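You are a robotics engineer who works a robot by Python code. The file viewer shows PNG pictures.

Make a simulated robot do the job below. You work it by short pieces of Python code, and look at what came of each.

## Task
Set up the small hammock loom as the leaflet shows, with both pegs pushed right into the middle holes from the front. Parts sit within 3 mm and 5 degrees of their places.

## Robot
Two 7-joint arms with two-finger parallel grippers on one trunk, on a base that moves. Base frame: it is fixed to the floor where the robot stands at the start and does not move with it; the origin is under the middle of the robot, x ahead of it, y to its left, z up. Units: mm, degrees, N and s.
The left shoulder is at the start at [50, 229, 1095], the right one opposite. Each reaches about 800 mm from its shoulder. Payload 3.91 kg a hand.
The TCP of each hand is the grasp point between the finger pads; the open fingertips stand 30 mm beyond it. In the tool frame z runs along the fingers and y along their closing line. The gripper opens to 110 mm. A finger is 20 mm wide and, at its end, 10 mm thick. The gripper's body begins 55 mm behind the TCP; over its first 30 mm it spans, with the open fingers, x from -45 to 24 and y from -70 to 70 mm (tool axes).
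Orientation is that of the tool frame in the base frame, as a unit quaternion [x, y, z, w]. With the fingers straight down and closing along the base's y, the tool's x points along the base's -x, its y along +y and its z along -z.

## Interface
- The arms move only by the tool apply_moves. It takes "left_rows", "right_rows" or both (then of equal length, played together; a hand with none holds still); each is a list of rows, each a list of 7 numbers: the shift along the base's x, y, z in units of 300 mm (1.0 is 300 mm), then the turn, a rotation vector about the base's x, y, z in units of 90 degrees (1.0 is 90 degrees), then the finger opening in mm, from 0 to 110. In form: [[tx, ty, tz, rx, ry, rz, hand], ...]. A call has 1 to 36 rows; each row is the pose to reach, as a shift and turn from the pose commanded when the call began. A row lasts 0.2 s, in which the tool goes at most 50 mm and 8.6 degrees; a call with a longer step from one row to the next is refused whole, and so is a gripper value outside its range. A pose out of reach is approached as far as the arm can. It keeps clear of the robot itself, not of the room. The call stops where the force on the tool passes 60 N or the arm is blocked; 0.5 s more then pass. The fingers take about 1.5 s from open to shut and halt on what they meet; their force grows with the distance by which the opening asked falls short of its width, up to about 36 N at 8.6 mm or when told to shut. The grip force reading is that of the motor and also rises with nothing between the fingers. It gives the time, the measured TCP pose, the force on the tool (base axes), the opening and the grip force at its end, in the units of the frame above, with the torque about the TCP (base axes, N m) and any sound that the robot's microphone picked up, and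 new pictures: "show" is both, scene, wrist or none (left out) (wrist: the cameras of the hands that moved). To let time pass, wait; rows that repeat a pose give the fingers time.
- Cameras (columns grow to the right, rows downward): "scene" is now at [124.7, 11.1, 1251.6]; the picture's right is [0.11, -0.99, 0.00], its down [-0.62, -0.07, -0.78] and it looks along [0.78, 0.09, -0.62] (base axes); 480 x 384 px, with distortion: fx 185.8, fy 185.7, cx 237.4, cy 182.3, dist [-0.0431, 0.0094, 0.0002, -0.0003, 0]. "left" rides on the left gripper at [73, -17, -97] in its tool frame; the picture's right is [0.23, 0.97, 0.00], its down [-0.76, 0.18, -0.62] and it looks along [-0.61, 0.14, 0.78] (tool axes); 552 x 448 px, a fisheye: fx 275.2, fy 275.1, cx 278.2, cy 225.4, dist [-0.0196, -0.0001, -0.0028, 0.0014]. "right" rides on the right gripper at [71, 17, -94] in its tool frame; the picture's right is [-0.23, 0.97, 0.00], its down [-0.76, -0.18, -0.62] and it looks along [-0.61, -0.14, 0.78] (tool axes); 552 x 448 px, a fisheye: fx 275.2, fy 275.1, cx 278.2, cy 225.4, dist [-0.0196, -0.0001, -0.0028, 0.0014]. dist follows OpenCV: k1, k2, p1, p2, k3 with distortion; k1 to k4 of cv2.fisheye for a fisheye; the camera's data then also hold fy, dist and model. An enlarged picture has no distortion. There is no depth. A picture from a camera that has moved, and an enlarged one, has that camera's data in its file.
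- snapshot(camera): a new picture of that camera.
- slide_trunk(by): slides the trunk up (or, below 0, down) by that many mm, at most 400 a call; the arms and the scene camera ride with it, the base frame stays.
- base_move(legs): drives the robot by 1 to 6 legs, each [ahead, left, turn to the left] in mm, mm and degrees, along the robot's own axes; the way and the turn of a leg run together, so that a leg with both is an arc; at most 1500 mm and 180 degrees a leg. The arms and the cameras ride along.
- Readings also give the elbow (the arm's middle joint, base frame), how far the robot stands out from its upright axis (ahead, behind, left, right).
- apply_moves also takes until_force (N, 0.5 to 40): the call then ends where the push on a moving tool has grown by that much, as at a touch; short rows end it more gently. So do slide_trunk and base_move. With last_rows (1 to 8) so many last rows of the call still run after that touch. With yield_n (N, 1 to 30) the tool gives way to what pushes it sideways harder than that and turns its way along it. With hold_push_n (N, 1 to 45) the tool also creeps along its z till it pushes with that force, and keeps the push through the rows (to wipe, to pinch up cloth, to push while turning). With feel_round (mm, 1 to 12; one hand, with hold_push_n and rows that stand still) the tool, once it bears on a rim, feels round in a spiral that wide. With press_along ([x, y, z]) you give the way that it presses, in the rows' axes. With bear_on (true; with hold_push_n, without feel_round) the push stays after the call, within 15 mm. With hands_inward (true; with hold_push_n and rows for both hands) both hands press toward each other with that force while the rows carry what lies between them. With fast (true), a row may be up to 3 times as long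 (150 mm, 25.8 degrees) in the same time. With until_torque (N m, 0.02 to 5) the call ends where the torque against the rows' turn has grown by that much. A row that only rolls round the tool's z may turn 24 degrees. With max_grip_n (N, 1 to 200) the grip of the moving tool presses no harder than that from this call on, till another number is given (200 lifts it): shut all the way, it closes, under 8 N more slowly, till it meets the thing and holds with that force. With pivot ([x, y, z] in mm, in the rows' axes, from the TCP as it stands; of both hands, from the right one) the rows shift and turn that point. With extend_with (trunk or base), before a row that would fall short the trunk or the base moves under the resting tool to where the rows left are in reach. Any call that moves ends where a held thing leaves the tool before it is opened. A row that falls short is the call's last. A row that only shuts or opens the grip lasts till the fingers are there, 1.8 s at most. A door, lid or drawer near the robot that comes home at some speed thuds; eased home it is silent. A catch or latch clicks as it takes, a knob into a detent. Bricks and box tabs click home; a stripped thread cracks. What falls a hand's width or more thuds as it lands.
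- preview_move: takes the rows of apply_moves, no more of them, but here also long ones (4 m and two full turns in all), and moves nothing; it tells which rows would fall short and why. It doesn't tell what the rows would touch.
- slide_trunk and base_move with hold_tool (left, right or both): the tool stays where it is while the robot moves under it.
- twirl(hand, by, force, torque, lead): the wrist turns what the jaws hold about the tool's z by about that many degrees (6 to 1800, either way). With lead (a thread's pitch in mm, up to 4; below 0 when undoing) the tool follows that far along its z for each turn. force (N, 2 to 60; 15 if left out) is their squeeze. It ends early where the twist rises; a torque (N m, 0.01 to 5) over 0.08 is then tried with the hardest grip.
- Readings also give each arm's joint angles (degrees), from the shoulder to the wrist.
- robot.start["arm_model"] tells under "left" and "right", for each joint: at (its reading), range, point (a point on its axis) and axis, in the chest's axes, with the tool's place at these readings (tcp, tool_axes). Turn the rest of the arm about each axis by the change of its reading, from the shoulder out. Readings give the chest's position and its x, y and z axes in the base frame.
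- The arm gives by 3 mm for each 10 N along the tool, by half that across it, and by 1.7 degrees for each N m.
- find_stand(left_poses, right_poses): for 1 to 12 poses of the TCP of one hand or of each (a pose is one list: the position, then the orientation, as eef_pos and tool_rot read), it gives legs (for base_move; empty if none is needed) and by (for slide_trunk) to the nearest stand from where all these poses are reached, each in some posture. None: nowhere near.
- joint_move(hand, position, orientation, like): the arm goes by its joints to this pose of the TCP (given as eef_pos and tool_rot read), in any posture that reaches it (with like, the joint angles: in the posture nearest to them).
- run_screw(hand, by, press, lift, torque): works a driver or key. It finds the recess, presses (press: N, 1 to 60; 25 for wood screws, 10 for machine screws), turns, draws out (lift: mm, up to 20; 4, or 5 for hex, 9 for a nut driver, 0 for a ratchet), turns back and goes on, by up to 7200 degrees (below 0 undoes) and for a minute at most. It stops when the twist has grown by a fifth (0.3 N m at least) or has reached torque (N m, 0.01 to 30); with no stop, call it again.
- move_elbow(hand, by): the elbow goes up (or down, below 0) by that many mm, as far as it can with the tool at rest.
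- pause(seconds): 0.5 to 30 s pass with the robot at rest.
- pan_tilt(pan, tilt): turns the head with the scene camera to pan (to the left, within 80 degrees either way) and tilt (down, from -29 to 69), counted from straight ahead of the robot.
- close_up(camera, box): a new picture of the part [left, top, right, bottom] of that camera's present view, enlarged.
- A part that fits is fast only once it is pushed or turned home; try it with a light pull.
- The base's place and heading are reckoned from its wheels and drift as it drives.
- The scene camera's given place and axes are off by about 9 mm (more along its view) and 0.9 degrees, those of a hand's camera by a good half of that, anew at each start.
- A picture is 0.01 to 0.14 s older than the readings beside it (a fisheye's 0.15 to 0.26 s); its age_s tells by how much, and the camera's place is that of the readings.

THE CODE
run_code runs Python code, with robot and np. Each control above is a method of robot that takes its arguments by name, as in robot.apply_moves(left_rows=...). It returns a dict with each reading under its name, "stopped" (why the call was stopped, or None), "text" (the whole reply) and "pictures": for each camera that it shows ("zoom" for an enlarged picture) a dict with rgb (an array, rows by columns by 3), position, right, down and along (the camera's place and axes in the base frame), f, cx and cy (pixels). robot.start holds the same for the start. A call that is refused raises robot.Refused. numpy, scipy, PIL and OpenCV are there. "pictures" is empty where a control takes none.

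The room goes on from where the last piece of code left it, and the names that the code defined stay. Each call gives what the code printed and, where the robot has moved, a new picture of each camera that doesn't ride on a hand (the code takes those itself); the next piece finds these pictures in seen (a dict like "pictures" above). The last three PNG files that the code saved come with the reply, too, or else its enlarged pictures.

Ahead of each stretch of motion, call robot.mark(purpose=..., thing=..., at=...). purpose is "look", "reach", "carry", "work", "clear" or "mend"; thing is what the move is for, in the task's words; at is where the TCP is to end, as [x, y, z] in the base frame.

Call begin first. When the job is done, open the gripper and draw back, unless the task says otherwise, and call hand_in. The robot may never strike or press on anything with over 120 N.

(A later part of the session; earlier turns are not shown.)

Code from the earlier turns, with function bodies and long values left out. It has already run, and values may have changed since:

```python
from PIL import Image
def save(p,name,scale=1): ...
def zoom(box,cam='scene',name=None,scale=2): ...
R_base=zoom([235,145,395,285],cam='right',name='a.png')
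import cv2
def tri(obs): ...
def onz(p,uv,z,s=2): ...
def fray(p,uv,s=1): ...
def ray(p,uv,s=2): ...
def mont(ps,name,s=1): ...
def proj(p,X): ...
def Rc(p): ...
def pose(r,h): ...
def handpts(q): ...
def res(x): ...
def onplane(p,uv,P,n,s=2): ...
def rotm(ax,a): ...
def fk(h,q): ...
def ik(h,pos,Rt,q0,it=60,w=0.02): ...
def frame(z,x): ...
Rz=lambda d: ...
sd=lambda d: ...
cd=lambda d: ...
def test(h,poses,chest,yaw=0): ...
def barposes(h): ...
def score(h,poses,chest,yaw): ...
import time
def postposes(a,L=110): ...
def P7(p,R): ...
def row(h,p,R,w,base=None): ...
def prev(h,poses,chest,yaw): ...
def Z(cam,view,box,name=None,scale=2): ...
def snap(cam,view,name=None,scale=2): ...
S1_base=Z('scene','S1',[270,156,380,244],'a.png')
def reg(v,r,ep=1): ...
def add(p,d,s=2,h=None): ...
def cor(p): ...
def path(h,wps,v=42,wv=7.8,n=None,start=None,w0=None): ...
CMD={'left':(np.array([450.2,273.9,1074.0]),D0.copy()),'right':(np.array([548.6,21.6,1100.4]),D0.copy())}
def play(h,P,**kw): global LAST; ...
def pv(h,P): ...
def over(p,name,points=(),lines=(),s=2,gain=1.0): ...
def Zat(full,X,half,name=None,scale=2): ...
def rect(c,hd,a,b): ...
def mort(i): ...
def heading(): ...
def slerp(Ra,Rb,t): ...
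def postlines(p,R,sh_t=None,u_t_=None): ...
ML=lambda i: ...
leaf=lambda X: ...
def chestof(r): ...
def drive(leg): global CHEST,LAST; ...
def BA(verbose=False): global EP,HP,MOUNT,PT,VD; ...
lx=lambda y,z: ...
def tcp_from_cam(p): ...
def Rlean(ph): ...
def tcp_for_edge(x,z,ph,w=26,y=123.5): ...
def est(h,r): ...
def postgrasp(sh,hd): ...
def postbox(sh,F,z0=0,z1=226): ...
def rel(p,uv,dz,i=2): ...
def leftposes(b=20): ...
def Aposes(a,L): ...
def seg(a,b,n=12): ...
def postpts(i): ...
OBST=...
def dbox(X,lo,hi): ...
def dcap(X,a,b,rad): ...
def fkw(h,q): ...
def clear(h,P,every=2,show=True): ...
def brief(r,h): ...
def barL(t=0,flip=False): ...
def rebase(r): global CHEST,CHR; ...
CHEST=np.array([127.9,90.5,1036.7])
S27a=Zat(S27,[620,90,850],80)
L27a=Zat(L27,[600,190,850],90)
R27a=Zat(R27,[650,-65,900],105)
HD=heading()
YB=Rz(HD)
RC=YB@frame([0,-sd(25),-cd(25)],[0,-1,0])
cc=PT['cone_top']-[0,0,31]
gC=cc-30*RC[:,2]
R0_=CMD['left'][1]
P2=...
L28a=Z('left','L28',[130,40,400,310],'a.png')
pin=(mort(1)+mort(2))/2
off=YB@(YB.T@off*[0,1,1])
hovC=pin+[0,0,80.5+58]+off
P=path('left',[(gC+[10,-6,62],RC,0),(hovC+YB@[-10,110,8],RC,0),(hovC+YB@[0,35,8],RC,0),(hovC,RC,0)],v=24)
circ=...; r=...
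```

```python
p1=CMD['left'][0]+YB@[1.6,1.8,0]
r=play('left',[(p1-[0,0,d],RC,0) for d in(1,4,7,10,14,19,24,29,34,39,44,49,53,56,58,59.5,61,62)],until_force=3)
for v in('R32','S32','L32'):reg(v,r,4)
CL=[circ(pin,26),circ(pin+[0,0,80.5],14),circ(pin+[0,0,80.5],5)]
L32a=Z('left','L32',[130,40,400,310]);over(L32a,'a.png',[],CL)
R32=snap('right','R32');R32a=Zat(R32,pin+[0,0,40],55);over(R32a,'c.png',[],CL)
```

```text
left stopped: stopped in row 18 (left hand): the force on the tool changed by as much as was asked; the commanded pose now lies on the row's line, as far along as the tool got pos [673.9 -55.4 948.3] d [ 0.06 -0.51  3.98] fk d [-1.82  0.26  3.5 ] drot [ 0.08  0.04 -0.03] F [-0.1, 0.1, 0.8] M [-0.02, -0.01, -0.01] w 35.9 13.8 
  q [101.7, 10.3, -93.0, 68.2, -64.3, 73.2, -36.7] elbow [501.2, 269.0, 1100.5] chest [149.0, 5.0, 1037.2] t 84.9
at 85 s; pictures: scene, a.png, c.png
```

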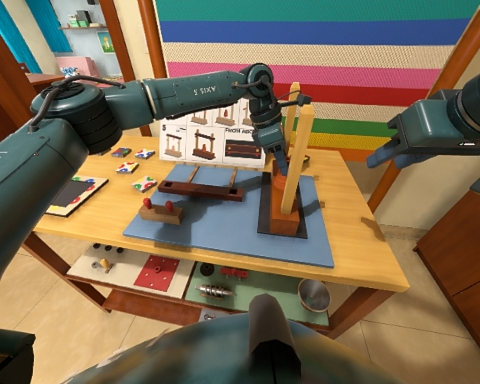

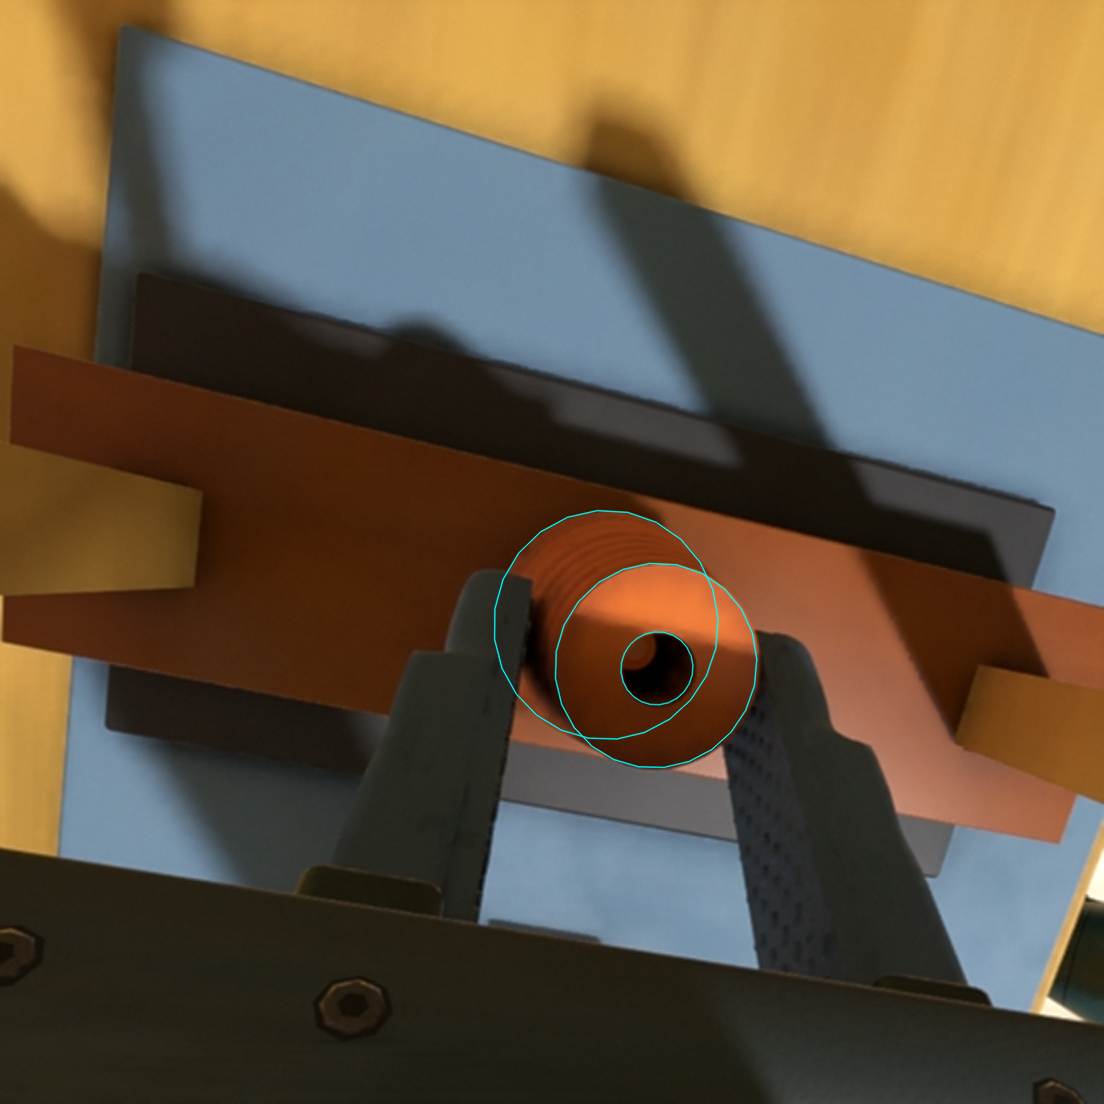

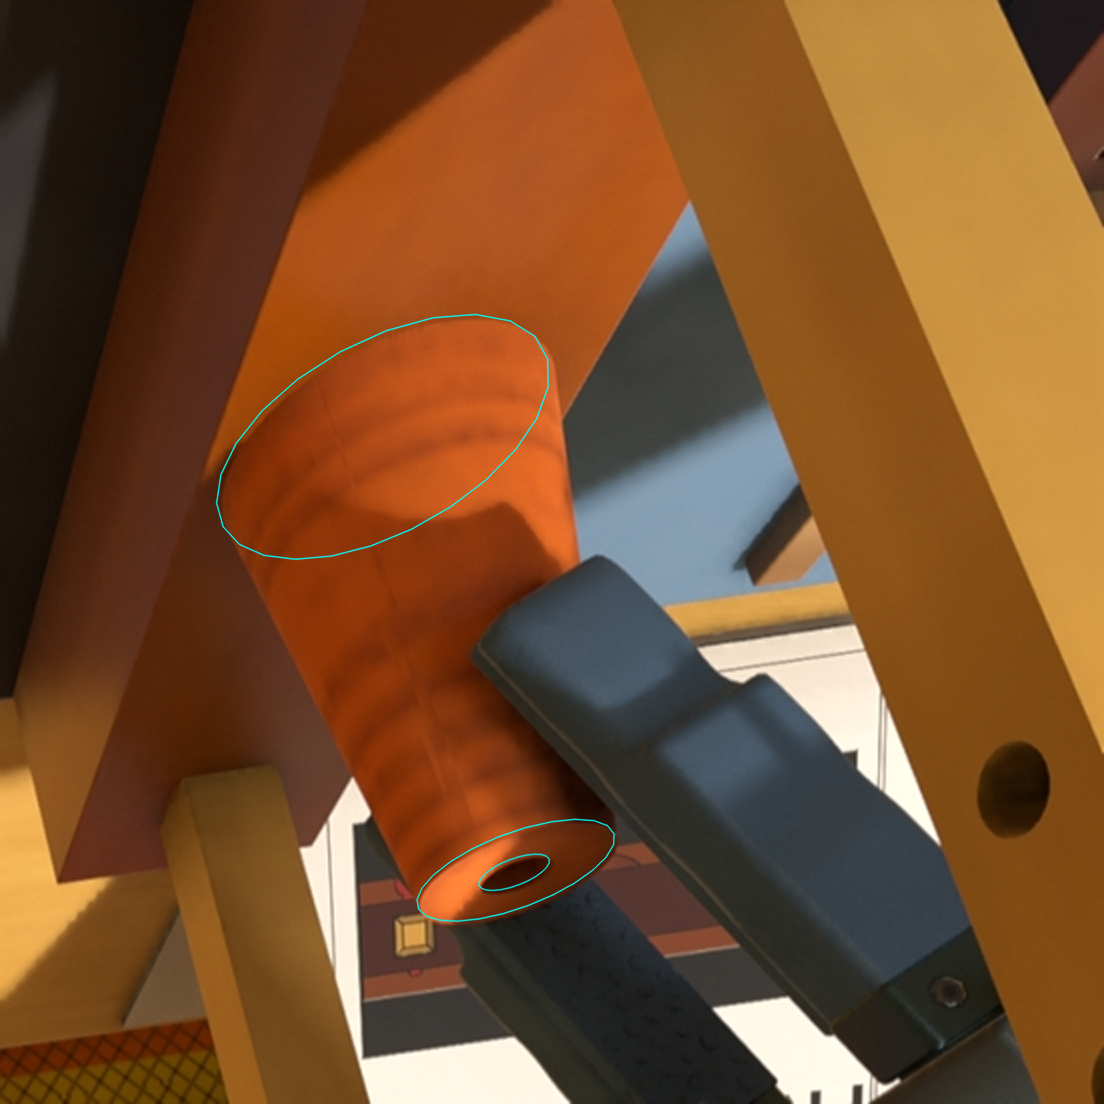

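```python
Hm=cv2.getPerspectiveTransform(np.float32([[196,517],[806,338],[764,667],[223,802]]),np.float32([[130,-60],[-130,-60],[-130,60],[130,60]]))
print('leaflet peg',cv2.perspectiveTransform(np.float32([[[726,414],[701,432],[744,422],[698,468],[740,460],[719,480],[716,505],[711,560],[707,587]]]),Hm)[0])
pc=np.array([p1[0]-1.0,p1[1],948.0]);CMD['left']=(pc.copy(),RC)
OBST['cone']=np.vstack([seg(pin+[26*cd(a),26*sd(a),0],pin+[14*cd(a),14*sd(a),80],5) for a in range(0,360,45)])
RK=YB@frame([0,0,-1],[0,-1,0]);RP=YB@frame([0,-1,0],[0,0,1])
g1=PT['peg1_top']+[0,0,6]
P=path('left',[(pc+YB@[0,30,38],RC,52),(pc+YB@[-18,140,25],slerp(RC,RK,.4),44),(g1+[4,-14,55],slerp(RC,RK,.97),40),(g1+[0,0,14],RK,40)],w0=52,v=36)
clear('left',P,3)
test('left',[('insB',PT['B_mid']+YB@[0,37,0],RP),('preB',PT['B_mid']+YB@[0,77,0],RP),('insA',PT['A_mid']+YB@[0,37,0],RP),('preA',PT['A_mid']+YB@[0,77,0],RP)],CHEST)
if pv('left',P):
    robot.mark(purpose='clear',thing='cone',at=(pc+YB@[0,30,38]).tolist())
    r=play('left',[(pc,RC,52)])
    robot.mark(purpose='reach',thing='first peg',at=g1.tolist())
    r=play('left',P)
    for v in('R33','S33','L33'):reg(v,r,4)
    L33a=Z('left','L33',[180,90,380,290]);over(L33a,'a.png',[PT[k] for k in PT if k[:3] in('blk','peg')],[circ(PT['peg1_top'],6.5),circ(PT['peg1_top']-[0,0,5],10)],gain=1.5)
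    S33=snap('scene','S33');S33a=Zat(S33,g1,35,'b.png')
```

```text
leaflet peg [[-100.62  -41.89]
 [ -90.85  -38.05]
 [-108.52  -37.26]
 [ -91.    -25.39]
 [-108.58  -24.03]
 [-100.51  -18.84]
 [-100.31   -9.85]
 [-100.58   10.71]
 [-100.02   20.96]]
0 [674. -48. 963.] e 0.0 mg 34 [103  11 -92  68 -64  75 -37] {'postB': ('body', 30), 'pin': ('fing', 28), 'cone': ('fing', 11), 'postA': ('body', 32)}
3 [670.  40. 980.] e 0.0 mg 33 [106  23 -92  76 -64  82 -39] {}
6 [637. 131. 965.] e 0.0 mg 27 [109  35 -97  90 -68  87 -38] {}
9 [573. 201. 937.] e 0.0 mg 24 [ 112   49 -101  109  -74   90  -33] {'pegs': ('fing', 35)}
11 [568. 216. 895.] e 0.0 mg 27 [ 108   52 -103  113  -79   87  -33] {'pegs': ('fing', 19)}
worst {'postB': (0, 'body', 30), 'pin': (0, 'fing', 28), 'cone': (0, 'fing', 11), 'pegs': (10, 'fing', 19), 'base': (0, 'fing', 61), 'postA': (0, 'body', 32)}
  left insB     err   0.0 margin   32 q [ 81.   9. -63.  37. -29.  69. -81.] elbow [ 506.  267. 1000.] wrist [ 785.  162. 1033.]
  left preB     err   0.0 margin   36 q [ 81.  14. -63.  38. -27.  72. -82.] elbow [502. 291. 999.] wrist [ 787.  201. 1033.]
  left insA     err   0.0 margin   36 q [ 69.  40. -64. 108. -37.  34. -61.] elbow [434. 421. 954.] wrist [ 584.  172. 1032.]
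  left preA     err   0.0 margin   35 q [ 63.  45. -57. 109. -37.  40. -61.] elbow [412. 440. 943.] wrist [ 586.  212. 1032.]
12 rows: every row is in reach
left stopped: None pos [673.9 -55.4 948.3] d [ 1.06 -0.51  0.3 ] fk d [-0.82  0.26 -0.18] drot [ 0.08  0.04 -0.03] F [0.7, -0.5, 0.3] M [-0.02, -0.01, 0.01] w 52.1 0.2 
  q [101.7, 10.3, -93.0, 68.2, -64.3, 73.2, -36.7] elbow [501.2, 269.0, 1100.5] chest [149.0, 5.1, 1037.2] t 85.4
left stopped: None pos [567.9 216.1 893.9] d [-0.19 -0.16 -0.81] fk d [-0.56  1.18 -0.66] drot [0.08 0.08 0.13] F [0.3, 0.7, 0.2] M [-0.01, -0.02, -0.03] w 40.2 0.1 
  q [109.6, 51.7, -105.0, 112.8, -78.7, 85.9, -33.5] elbow [400.1, 464.5, 1101.1] chest [149.1, 5.1, 1036.7] t 88.2
at 88 s; pictures: scene, a.png, b.png
```

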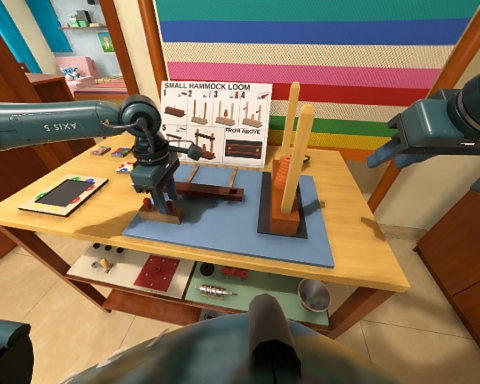

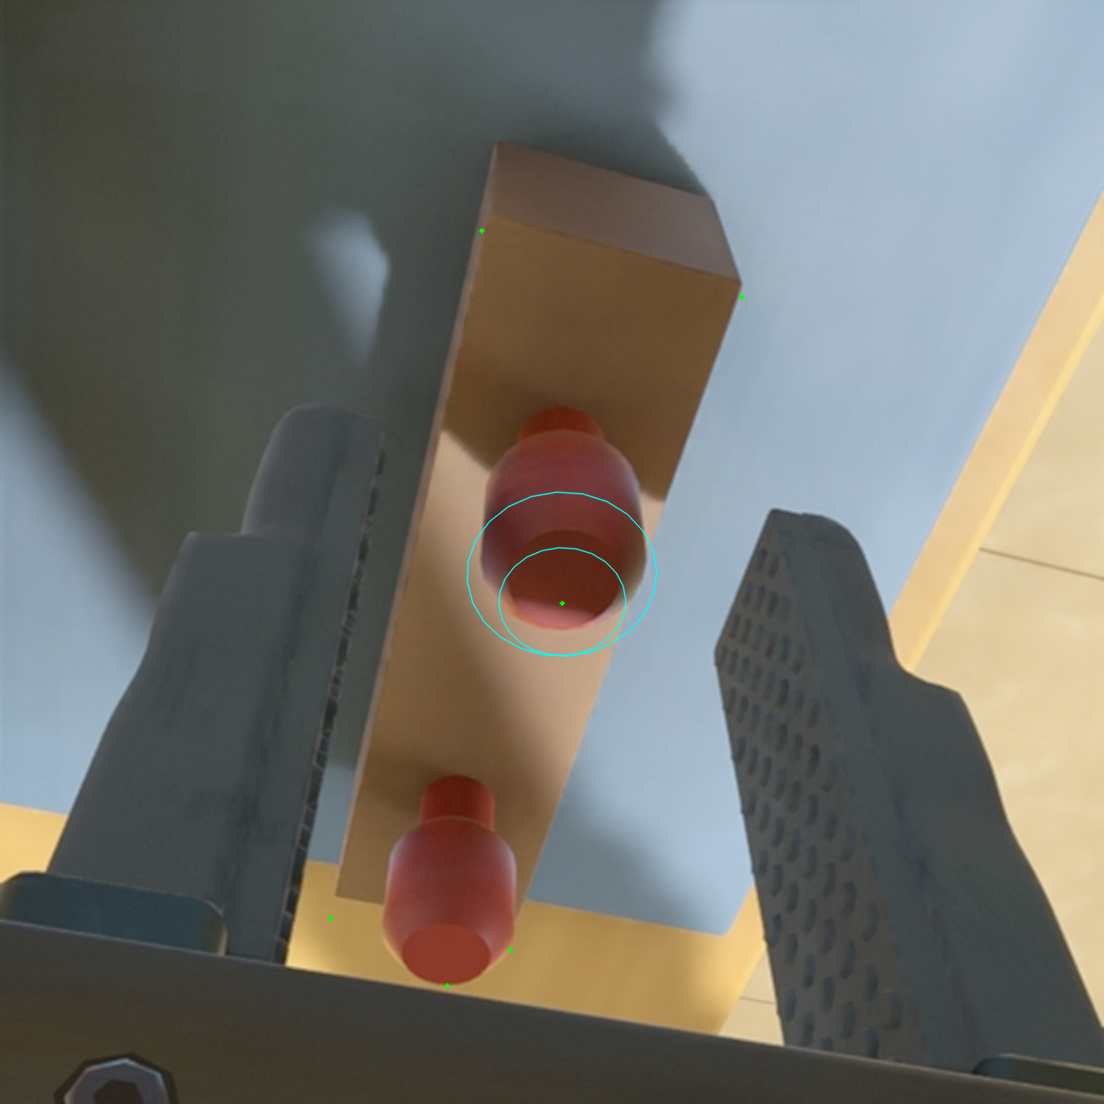

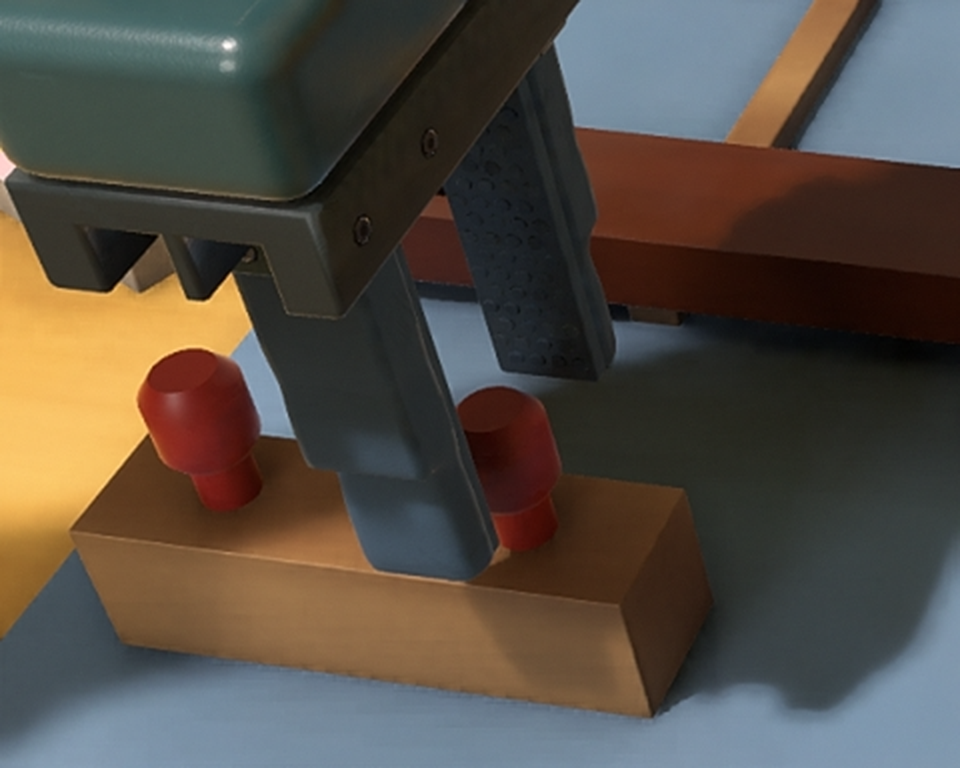

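```python
time.sleep(0.4)
L33b=Z('left','L33',[180,90,380,290]);print(L33a['position'],L33b['position'],np.abs(L33a['rgb'].astype(int)-L33b['rgb']).mean())
over(L33b,'a.png',[PT[k] for k in PT if k[:3] in('blk','peg')],[],gain=1.5)
print(tcp_from_cam(L33b)[0]-CMD['left'][0])
```

```text
[581.3 142.8 989.6] [581.3 142.8 989.6] 3.503325631870055
[ 0.11  0.33 -2.34]
at 88 s; pictures: a.png
```

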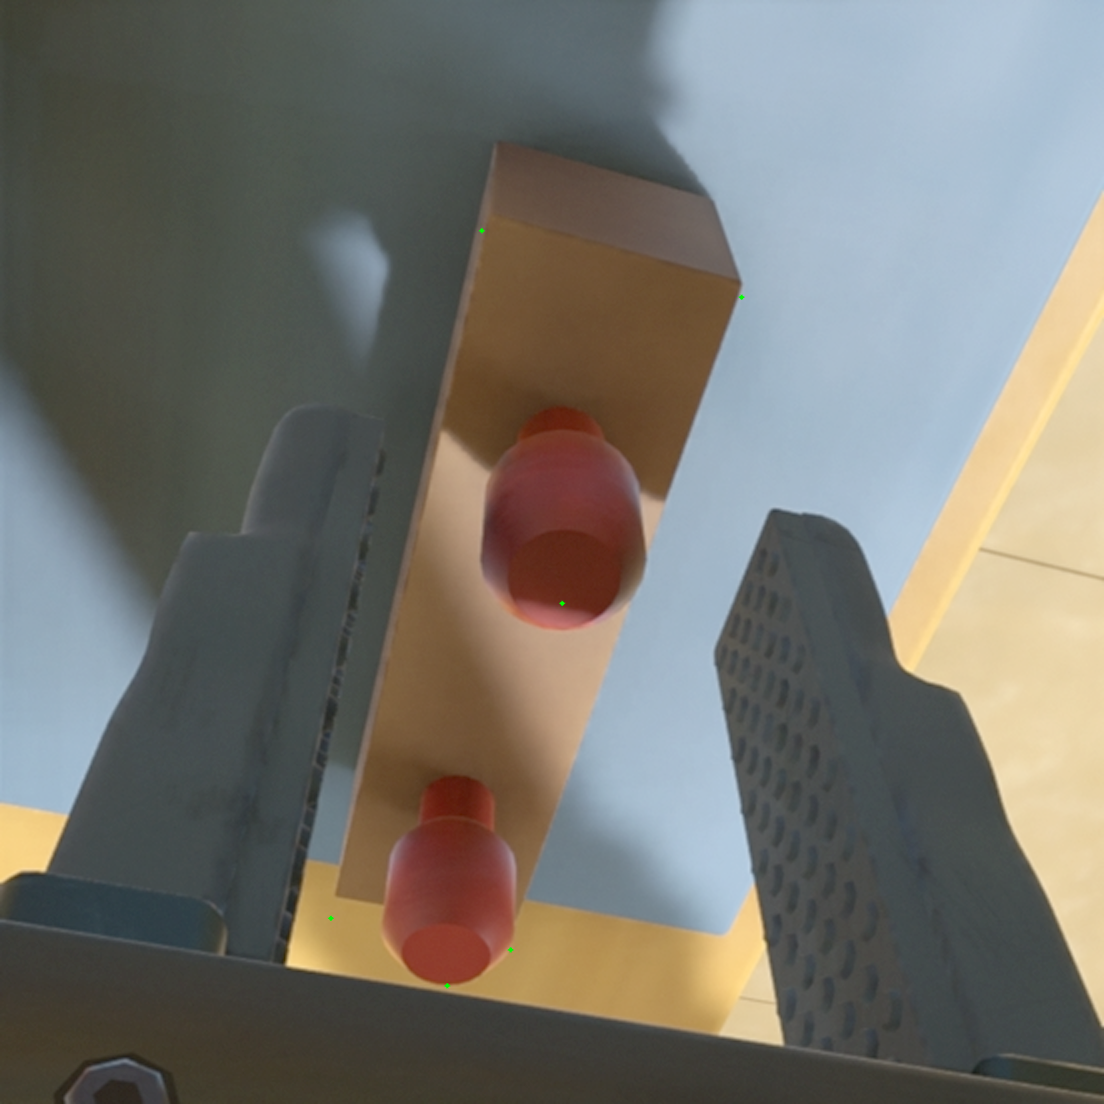

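```python
add(L33b,{'peg1_top':(563.5,579),'peg2_top':(446,953),'blk_fr':(486,214),'blk_nr':(742,283),'blk_fl':(336,896)})
add(S33a,{'peg2_top':(184,371),'peg1_top':(491,409),'blk_nl':(71,531),'blk_nr':(620,604),'blk_fr':(684,489)})
BA();dd=tcp_from_cam(L33b)[0]-CMD['left'][0];print(dd,PT['peg1_top'],PT['peg2_top'])
CMD['left']=(CMD['left'][0]+[-.3,.8,-.6],RK)
g1=PT['peg1_top']+[0,0,6]
r=play('left',path('left',[(g1,RK,32)],v=8)+[(g1,RK,0)],max_grip_n=20)
reg('L34',r,4);L34a=Z('left','L34',[210,110,350,250])
if 16<r['left_width']<20:
    robot.mark(purpose='carry',thing='first peg',at=(PT['B_mid']+YB@[0,38,0]).tolist())
    r=play('left',path('left',[(g1+[0,0,42],RK,0)],v=10),until_force=8)
for v in('R35','S35','L35'):reg(v,r,4)
L35a=Z('left','L35',[210,110,350,250]);mont([L34a,L35a],'a.png');S35=snap('scene','S35');S35a=Zat(S35,g1+[0,0,10],35,'b.png')
```

```text
cost 132.9 475 epoch [-0.85 -1.01  0.13  0.14  0.32  0.1  -0.16  0.57  0.15  0.05  0.36  0.03]
{'scene': array([-1.65, 11.78, -6.72,  0.52,  0.4 ,  0.34]), 'left': array([-2.39,  1.5 ,  1.63, -0.78,  0.21, -0.41]), 'right': array([  1.19,  -1.71, -16.39,   0.18,  -0.05,   0.12])}
[]
[0.35 0.68 1.44] [568.16 216.23 874.34] [572.2  276.32 874.05]
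left stopped: None pos [567.6 215.1 878.9] d [-0.56 -1.13 -1.44] fk d [-0.08  0.43  0.2 ] drot [0.08 0.08 0.13] F [-0.6, 0.3, 0.6] M [0.04, -0.01, 0.01] w 16.6 17.4 
  q [108.0, 51.5, -105.6, 112.9, -80.2, 84.6, -33.2] elbow [400.7, 462.9, 1092.7] chest [149.0, 5.1, 1036.7] t 90.0
left stopped: None pos [568.7 215.  920.8] d [ 0.54 -1.23 -1.54] fk d [-0.03 -0.97  0.04] drot [0.08 0.08 0.13] F [-0.1, -0.9, -0.2] M [0.02, 0.01, 0.02] w 16.9 21.4 
  q [111.6, 51.1, -102.3, 111.5, -75.8, 89.5, -33.9] elbow [399.2, 462.2, 1108.9] chest [149.0, 5.0, 1036.7] t 92.1
at 92 s; pictures: scene, a.png, b.png
```

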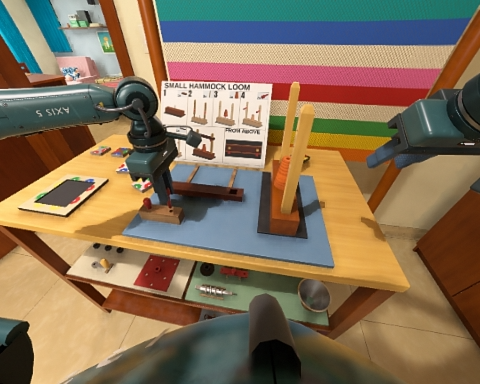

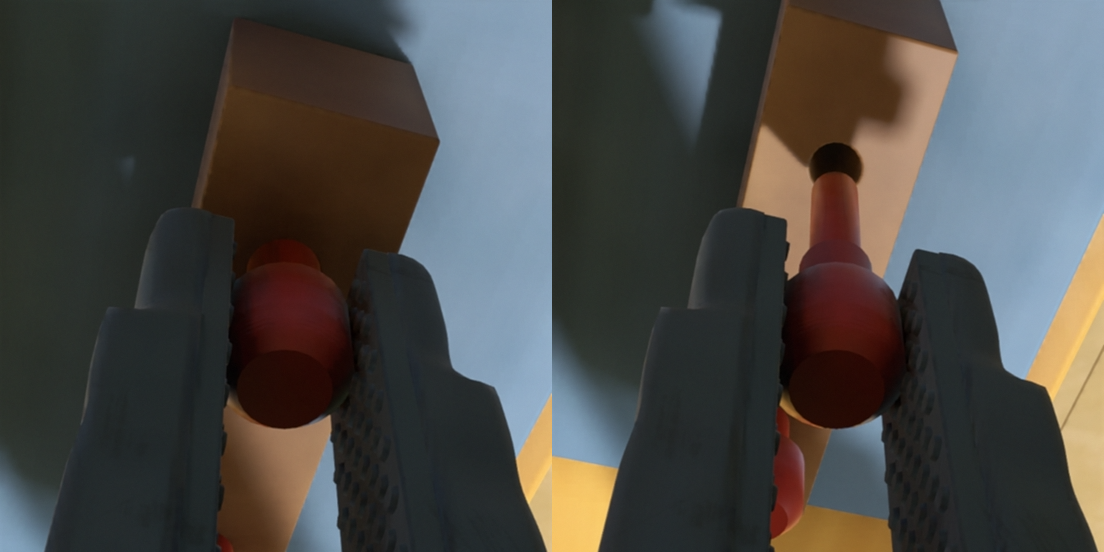

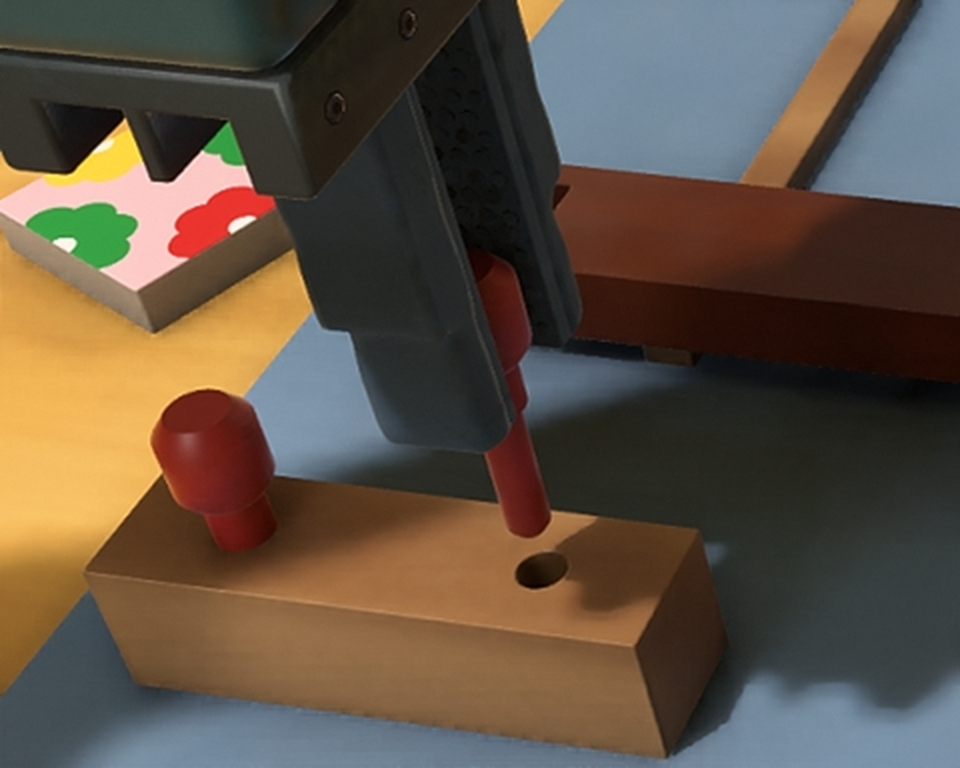

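```python
def rectify(p,O,U,V,w,h,k=4):
    q=cor(p);a,b=np.meshgrid(np.arange(w*k)/k,np.arange(h*k)/k);X=np.array(O)+a.reshape(-1,1)*U+b.reshape(-1,1)*V
    uv=proj(q,X).reshape(h*k,w*k,2).astype(np.float32);return cv2.remap(p['rgb'],uv[...,0],uv[...,1],cv2.INTER_CUBIC)
ex,ey,ez=YB.T
R35=snap('right','R35');R35a=Zat(R35,pin+[0,-30,-25],75)
ims=[rectify(S1_base,pin+130*ex+30*ey+5*ez,-ex,-ez,260,70),rectify(R35a,pin-130*ex-30*ey+5*ez,ex,-ez,260,70),rectify(R_base,pin-130*ex+35*ey,ex,-ey,260,70)]
Image.fromarray((255*(np.vstack(ims)/255.)**.65).astype(np.uint8)).save('a.png')
over(R35a,'b.png',gain=1.6)
```

```text
at 92 s; pictures: a.png, b.png
```

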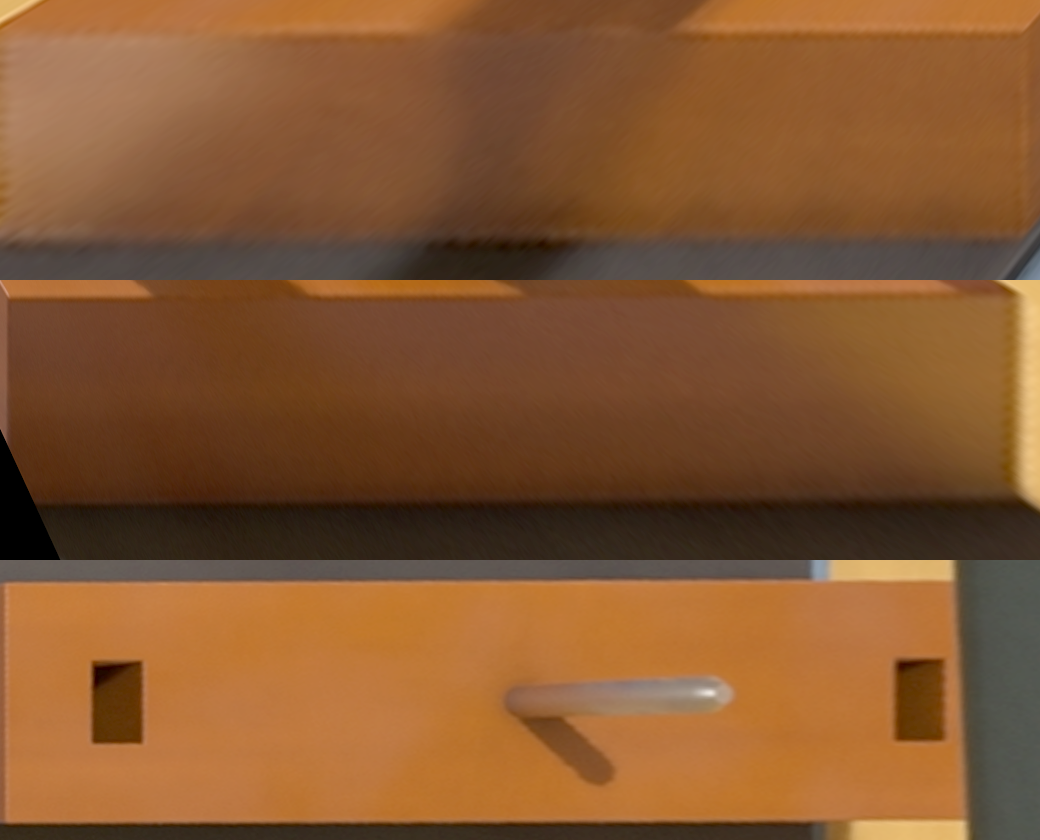

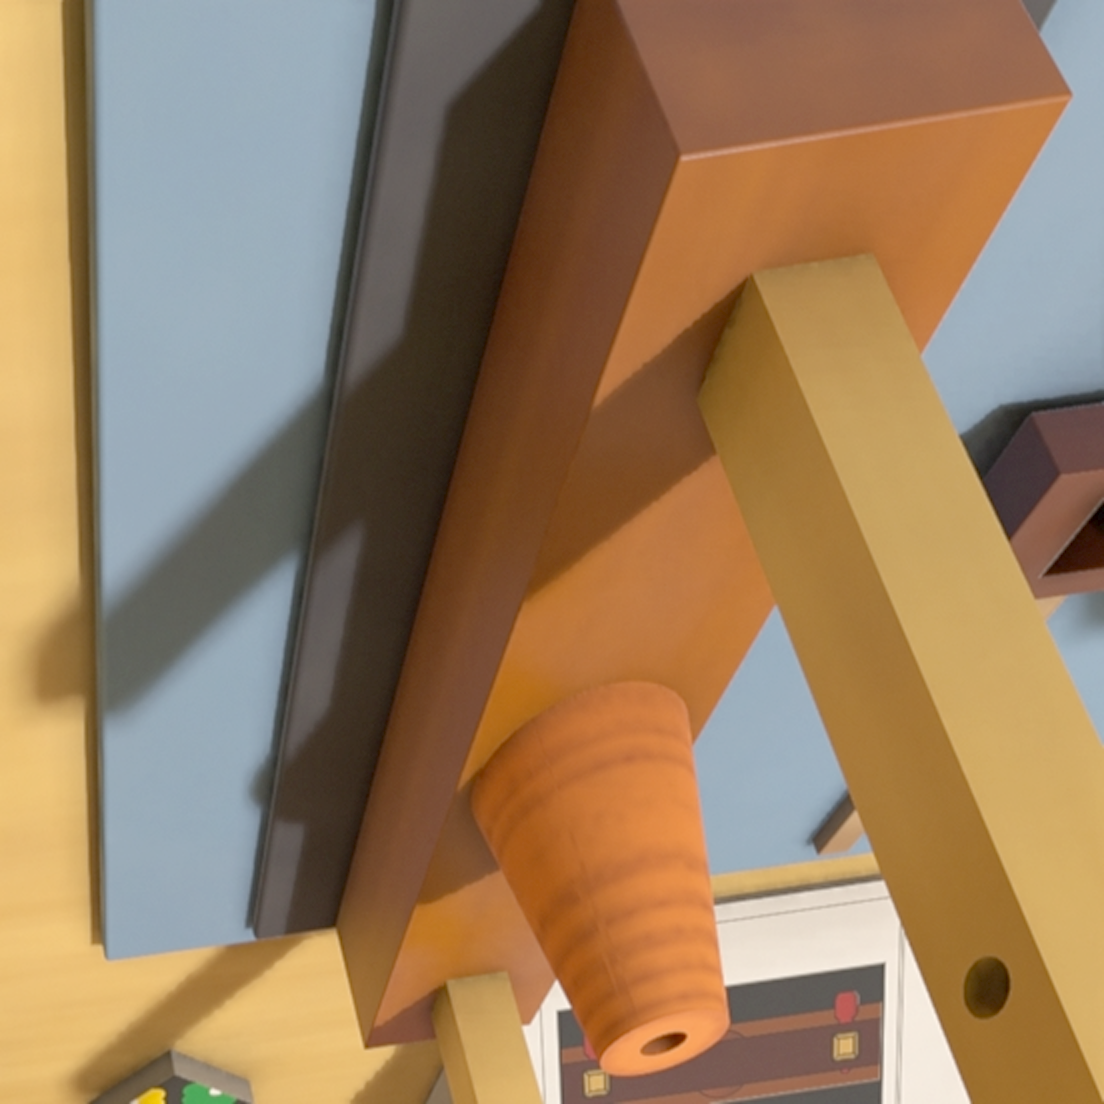

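```python
preB=PT['B_mid']+75*ey;print(PT['B_mid'],preB)
P=path('left',[(np.array([610,180,975]),slerp(RK,RP,.25),0),(preB+35*ey+[-8,0,0],slerp(RK,RP,.97),0),(preB+3*ey,RP,0)],v=28,wv=7)+[(preB,RP,0)]
clear('left',P,4)
if pv('left',P+[(preB-38*ey,RP,0)]):
    r=play('left',P)
    for v in('R36','S36','L36'):reg(v,r,4)
    L36a=Z('left','L36',[240,95,340,195]);over(L36a,'a.png',gain=1.3)
    S36=snap('scene','S36');S36a=Zat(S36,PT['B_mid']+10*ey,22);over(S36a,'b.png',gain=1.3)
    L36b=Z('left','L36',[150,10,430,290]);over(L36b,'c.png',[PT[k] for k in('B_mid','B_top','B_low')],gain=1.3)
```

```text
[ 772.66  -65.18 1032.91] [ 776.76    9.71 1032.91]
0 [574. 211. 931.] e 0.0 mg 26 [ 111   52 -101  110  -74   89  -36] {'pegs': ('fing', 25)}
4 [625. 168. 984.] e 0.0 mg 34 [105  50 -90  94 -58  80 -48] {}
8 [ 689.  128. 1012.] e 0.0 mg 41 [ 94  43 -80  76 -42  73 -62] {}
12 [ 757.   71. 1031.] e 0.0 mg 42 [ 84  26 -69  51 -28  73 -77] {}
16 [ 777.   10. 1033.] e 0.0 mg 37 [ 82  14 -66  39 -25  72 -82] {}
worst {'postB': (16, 'fing', 44), 'pin': (16, 'fing', 141), 'cone': (16, 'fing', 114), 'pegs': (0, 'fing', 25), 'base': (15, 'fing', 153), 'postA': (0, 'cam', 164)}
18 rows: every row is in reach
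left stopped: None pos [ 775.9    7.6 1034.4] d [-0.86 -2.11  1.49] fk d [-1.65 -1.87  1.02] drot [ 0.17 -0.06 -0.13] F [0.0, -0.3, 0.0] M [0.01, 0.03, -0.02] w 16.9 21.3 
  q [82.2, 14.8, -66.9, 40.0, -24.0, 70.8, -82.1] elbow [503.4, 294.1, 1003.0] chest [149.0, 5.0, 1037.3] t 95.9
at 96 s; pictures: scene, a.png, b.png, c.png
```

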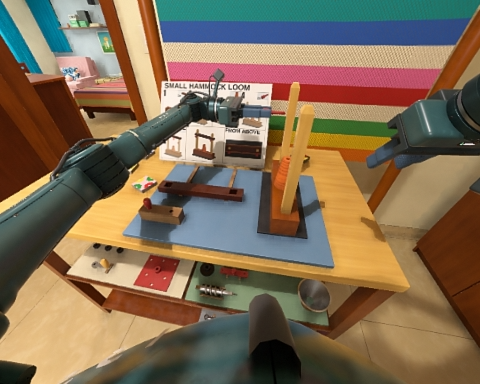

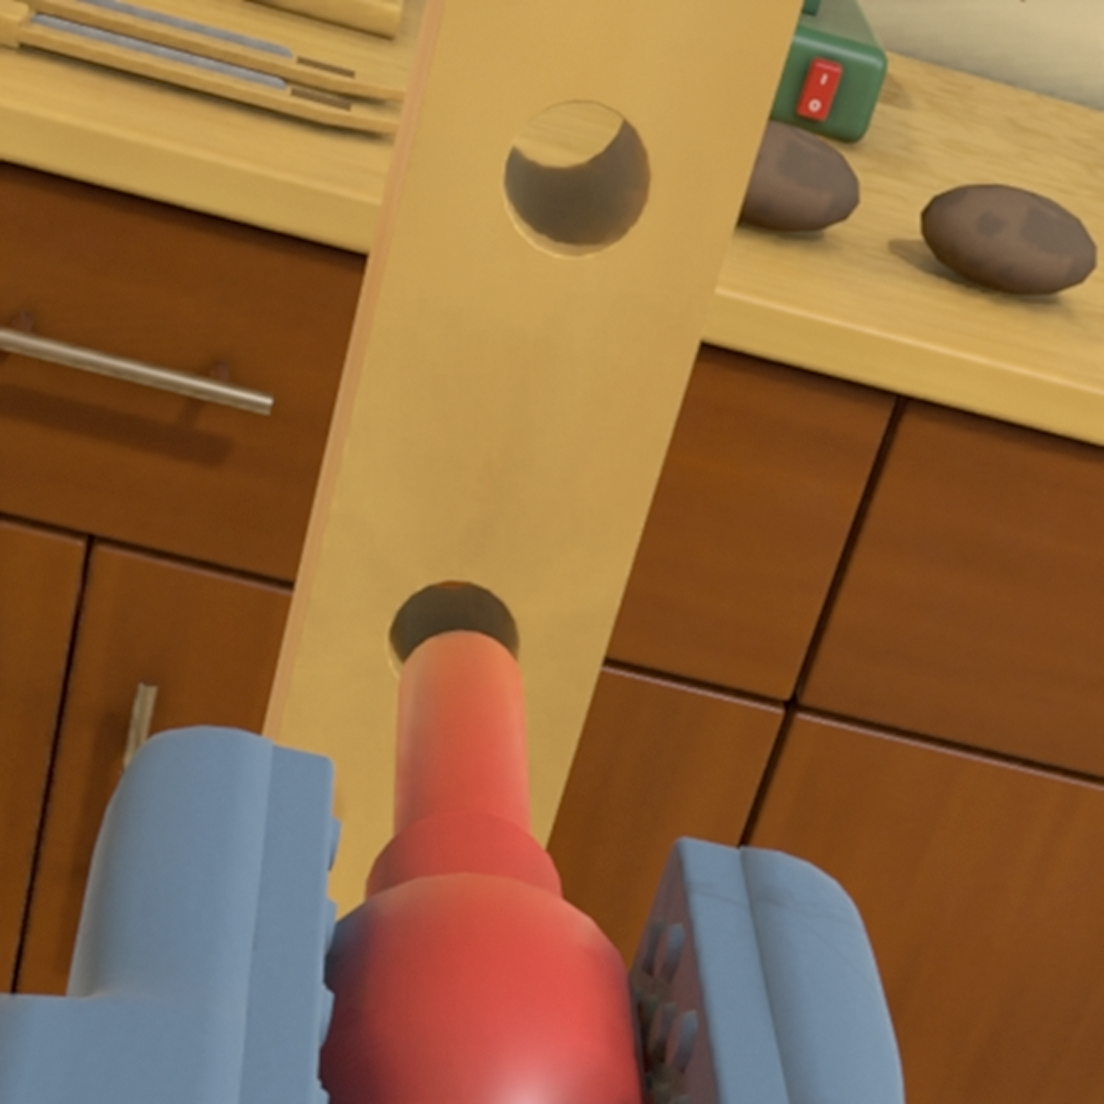

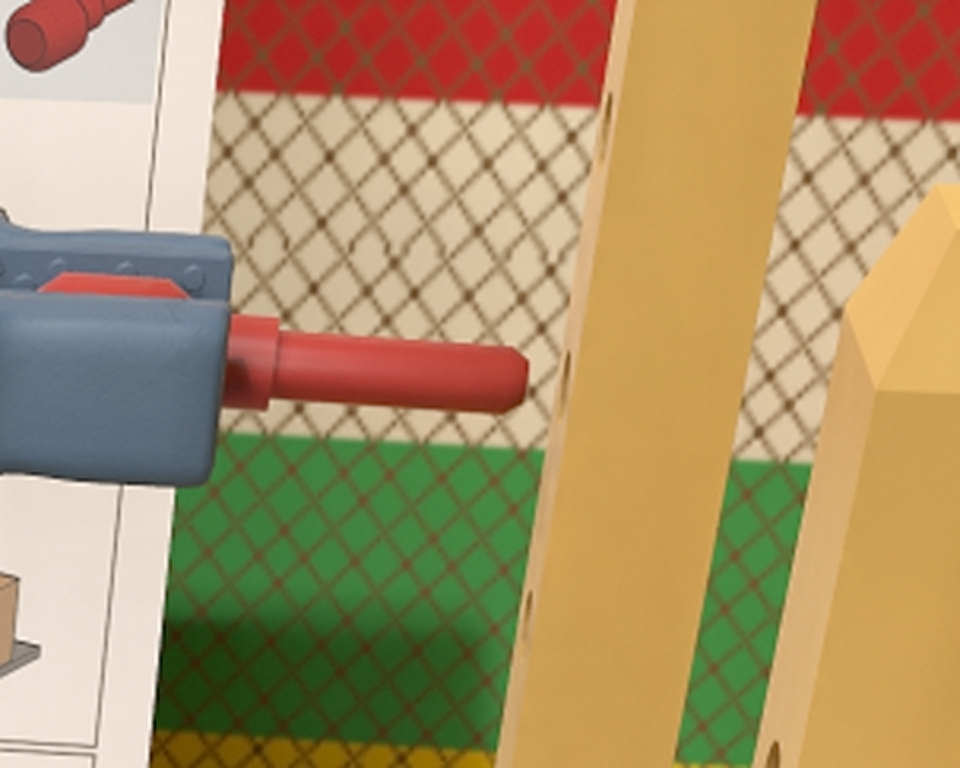

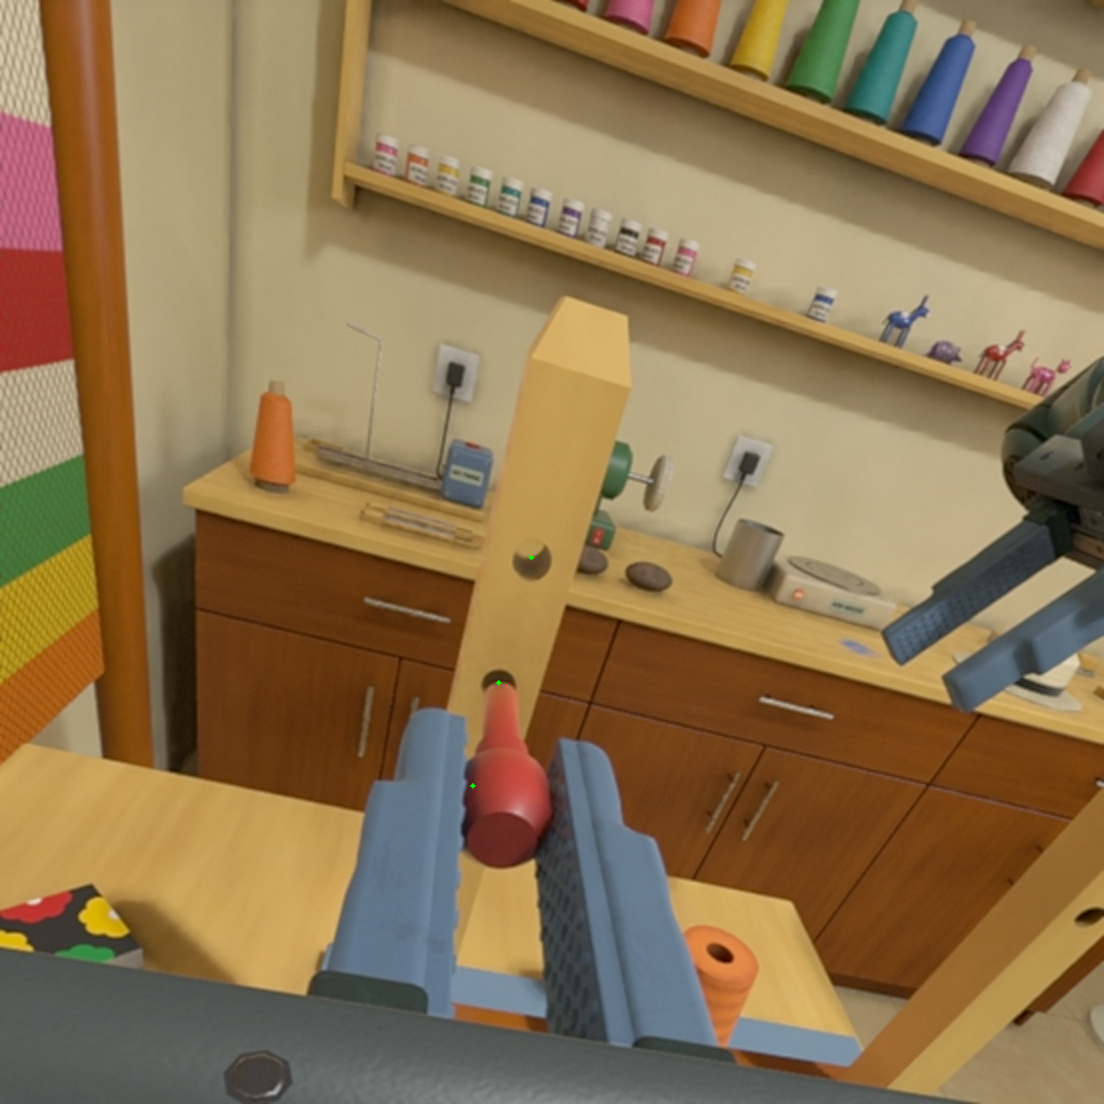

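```python
Hh,e1=tri([(cor(L36a),(454.5,640)),(cor(S36a),(566,381))]);Pp,e2=tri([(cor(L36a),(460.5,686)),(cor(S36a),(508,379.5))])
d=YB.T@(Pp-Hh);print(Hh,e1,e2,d)
col=onplane(cor(S36a),(273,364),Pp,ex);print('collar',YB.T@(col-Hh))
assert abs(d[0])<2 and abs(d[2])<2
trav=(YB.T@(col-Hh))[1]
p1=CMD['left'][0]-YB@[d[0],0,d[2]]
robot.mark(purpose='work',thing='first peg',at=(p1-trav*ey).tolist())
ds=[1.5,4,6.5,9,13,18,23,28,trav-5,trav-3,trav-1.5,trav,trav+1,trav+2,trav+3,trav+4]
r=play('left',[(p1-s*ey,RP,0) for s in ds],until_force=3)
for v in('R37','S37','L37'):reg(v,r,4)
L37a=Z('left','L37',[220,75,360,215]);over(L37a,'a.png',gain=1.3)
S37=snap('scene','S37');S37a=Zat(S37,PT['B_mid']+10*ey,22);over(S37a,'b.png',gain=1.3)
```

```text
[ 772.42  -65.21 1032.72] [0.48 0.48] [0.44 0.44] [-0.36  7.07 -0.  ]
collar [-0.36 35.82  0.94]
left stopped: None pos [ 775.3  -31.8 1033.6] d [ 0.36 -1.72  0.69] fk d [-0.3  -0.41  0.3 ] drot [ 0.34 -0.01 -0.19] F [0.0, 0.6, -0.1] M [0.0, -0.01, 0.01] w 16.9 21.6 
  q [82.5, 10.1, -67.0, 37.9, -24.9, 68.1, -82.2] elbow [511.7, 267.7, 1002.4] chest [149.0, 5.0, 1037.3] t 99.3
at 99 s; pictures: scene, a.png, b.png
```

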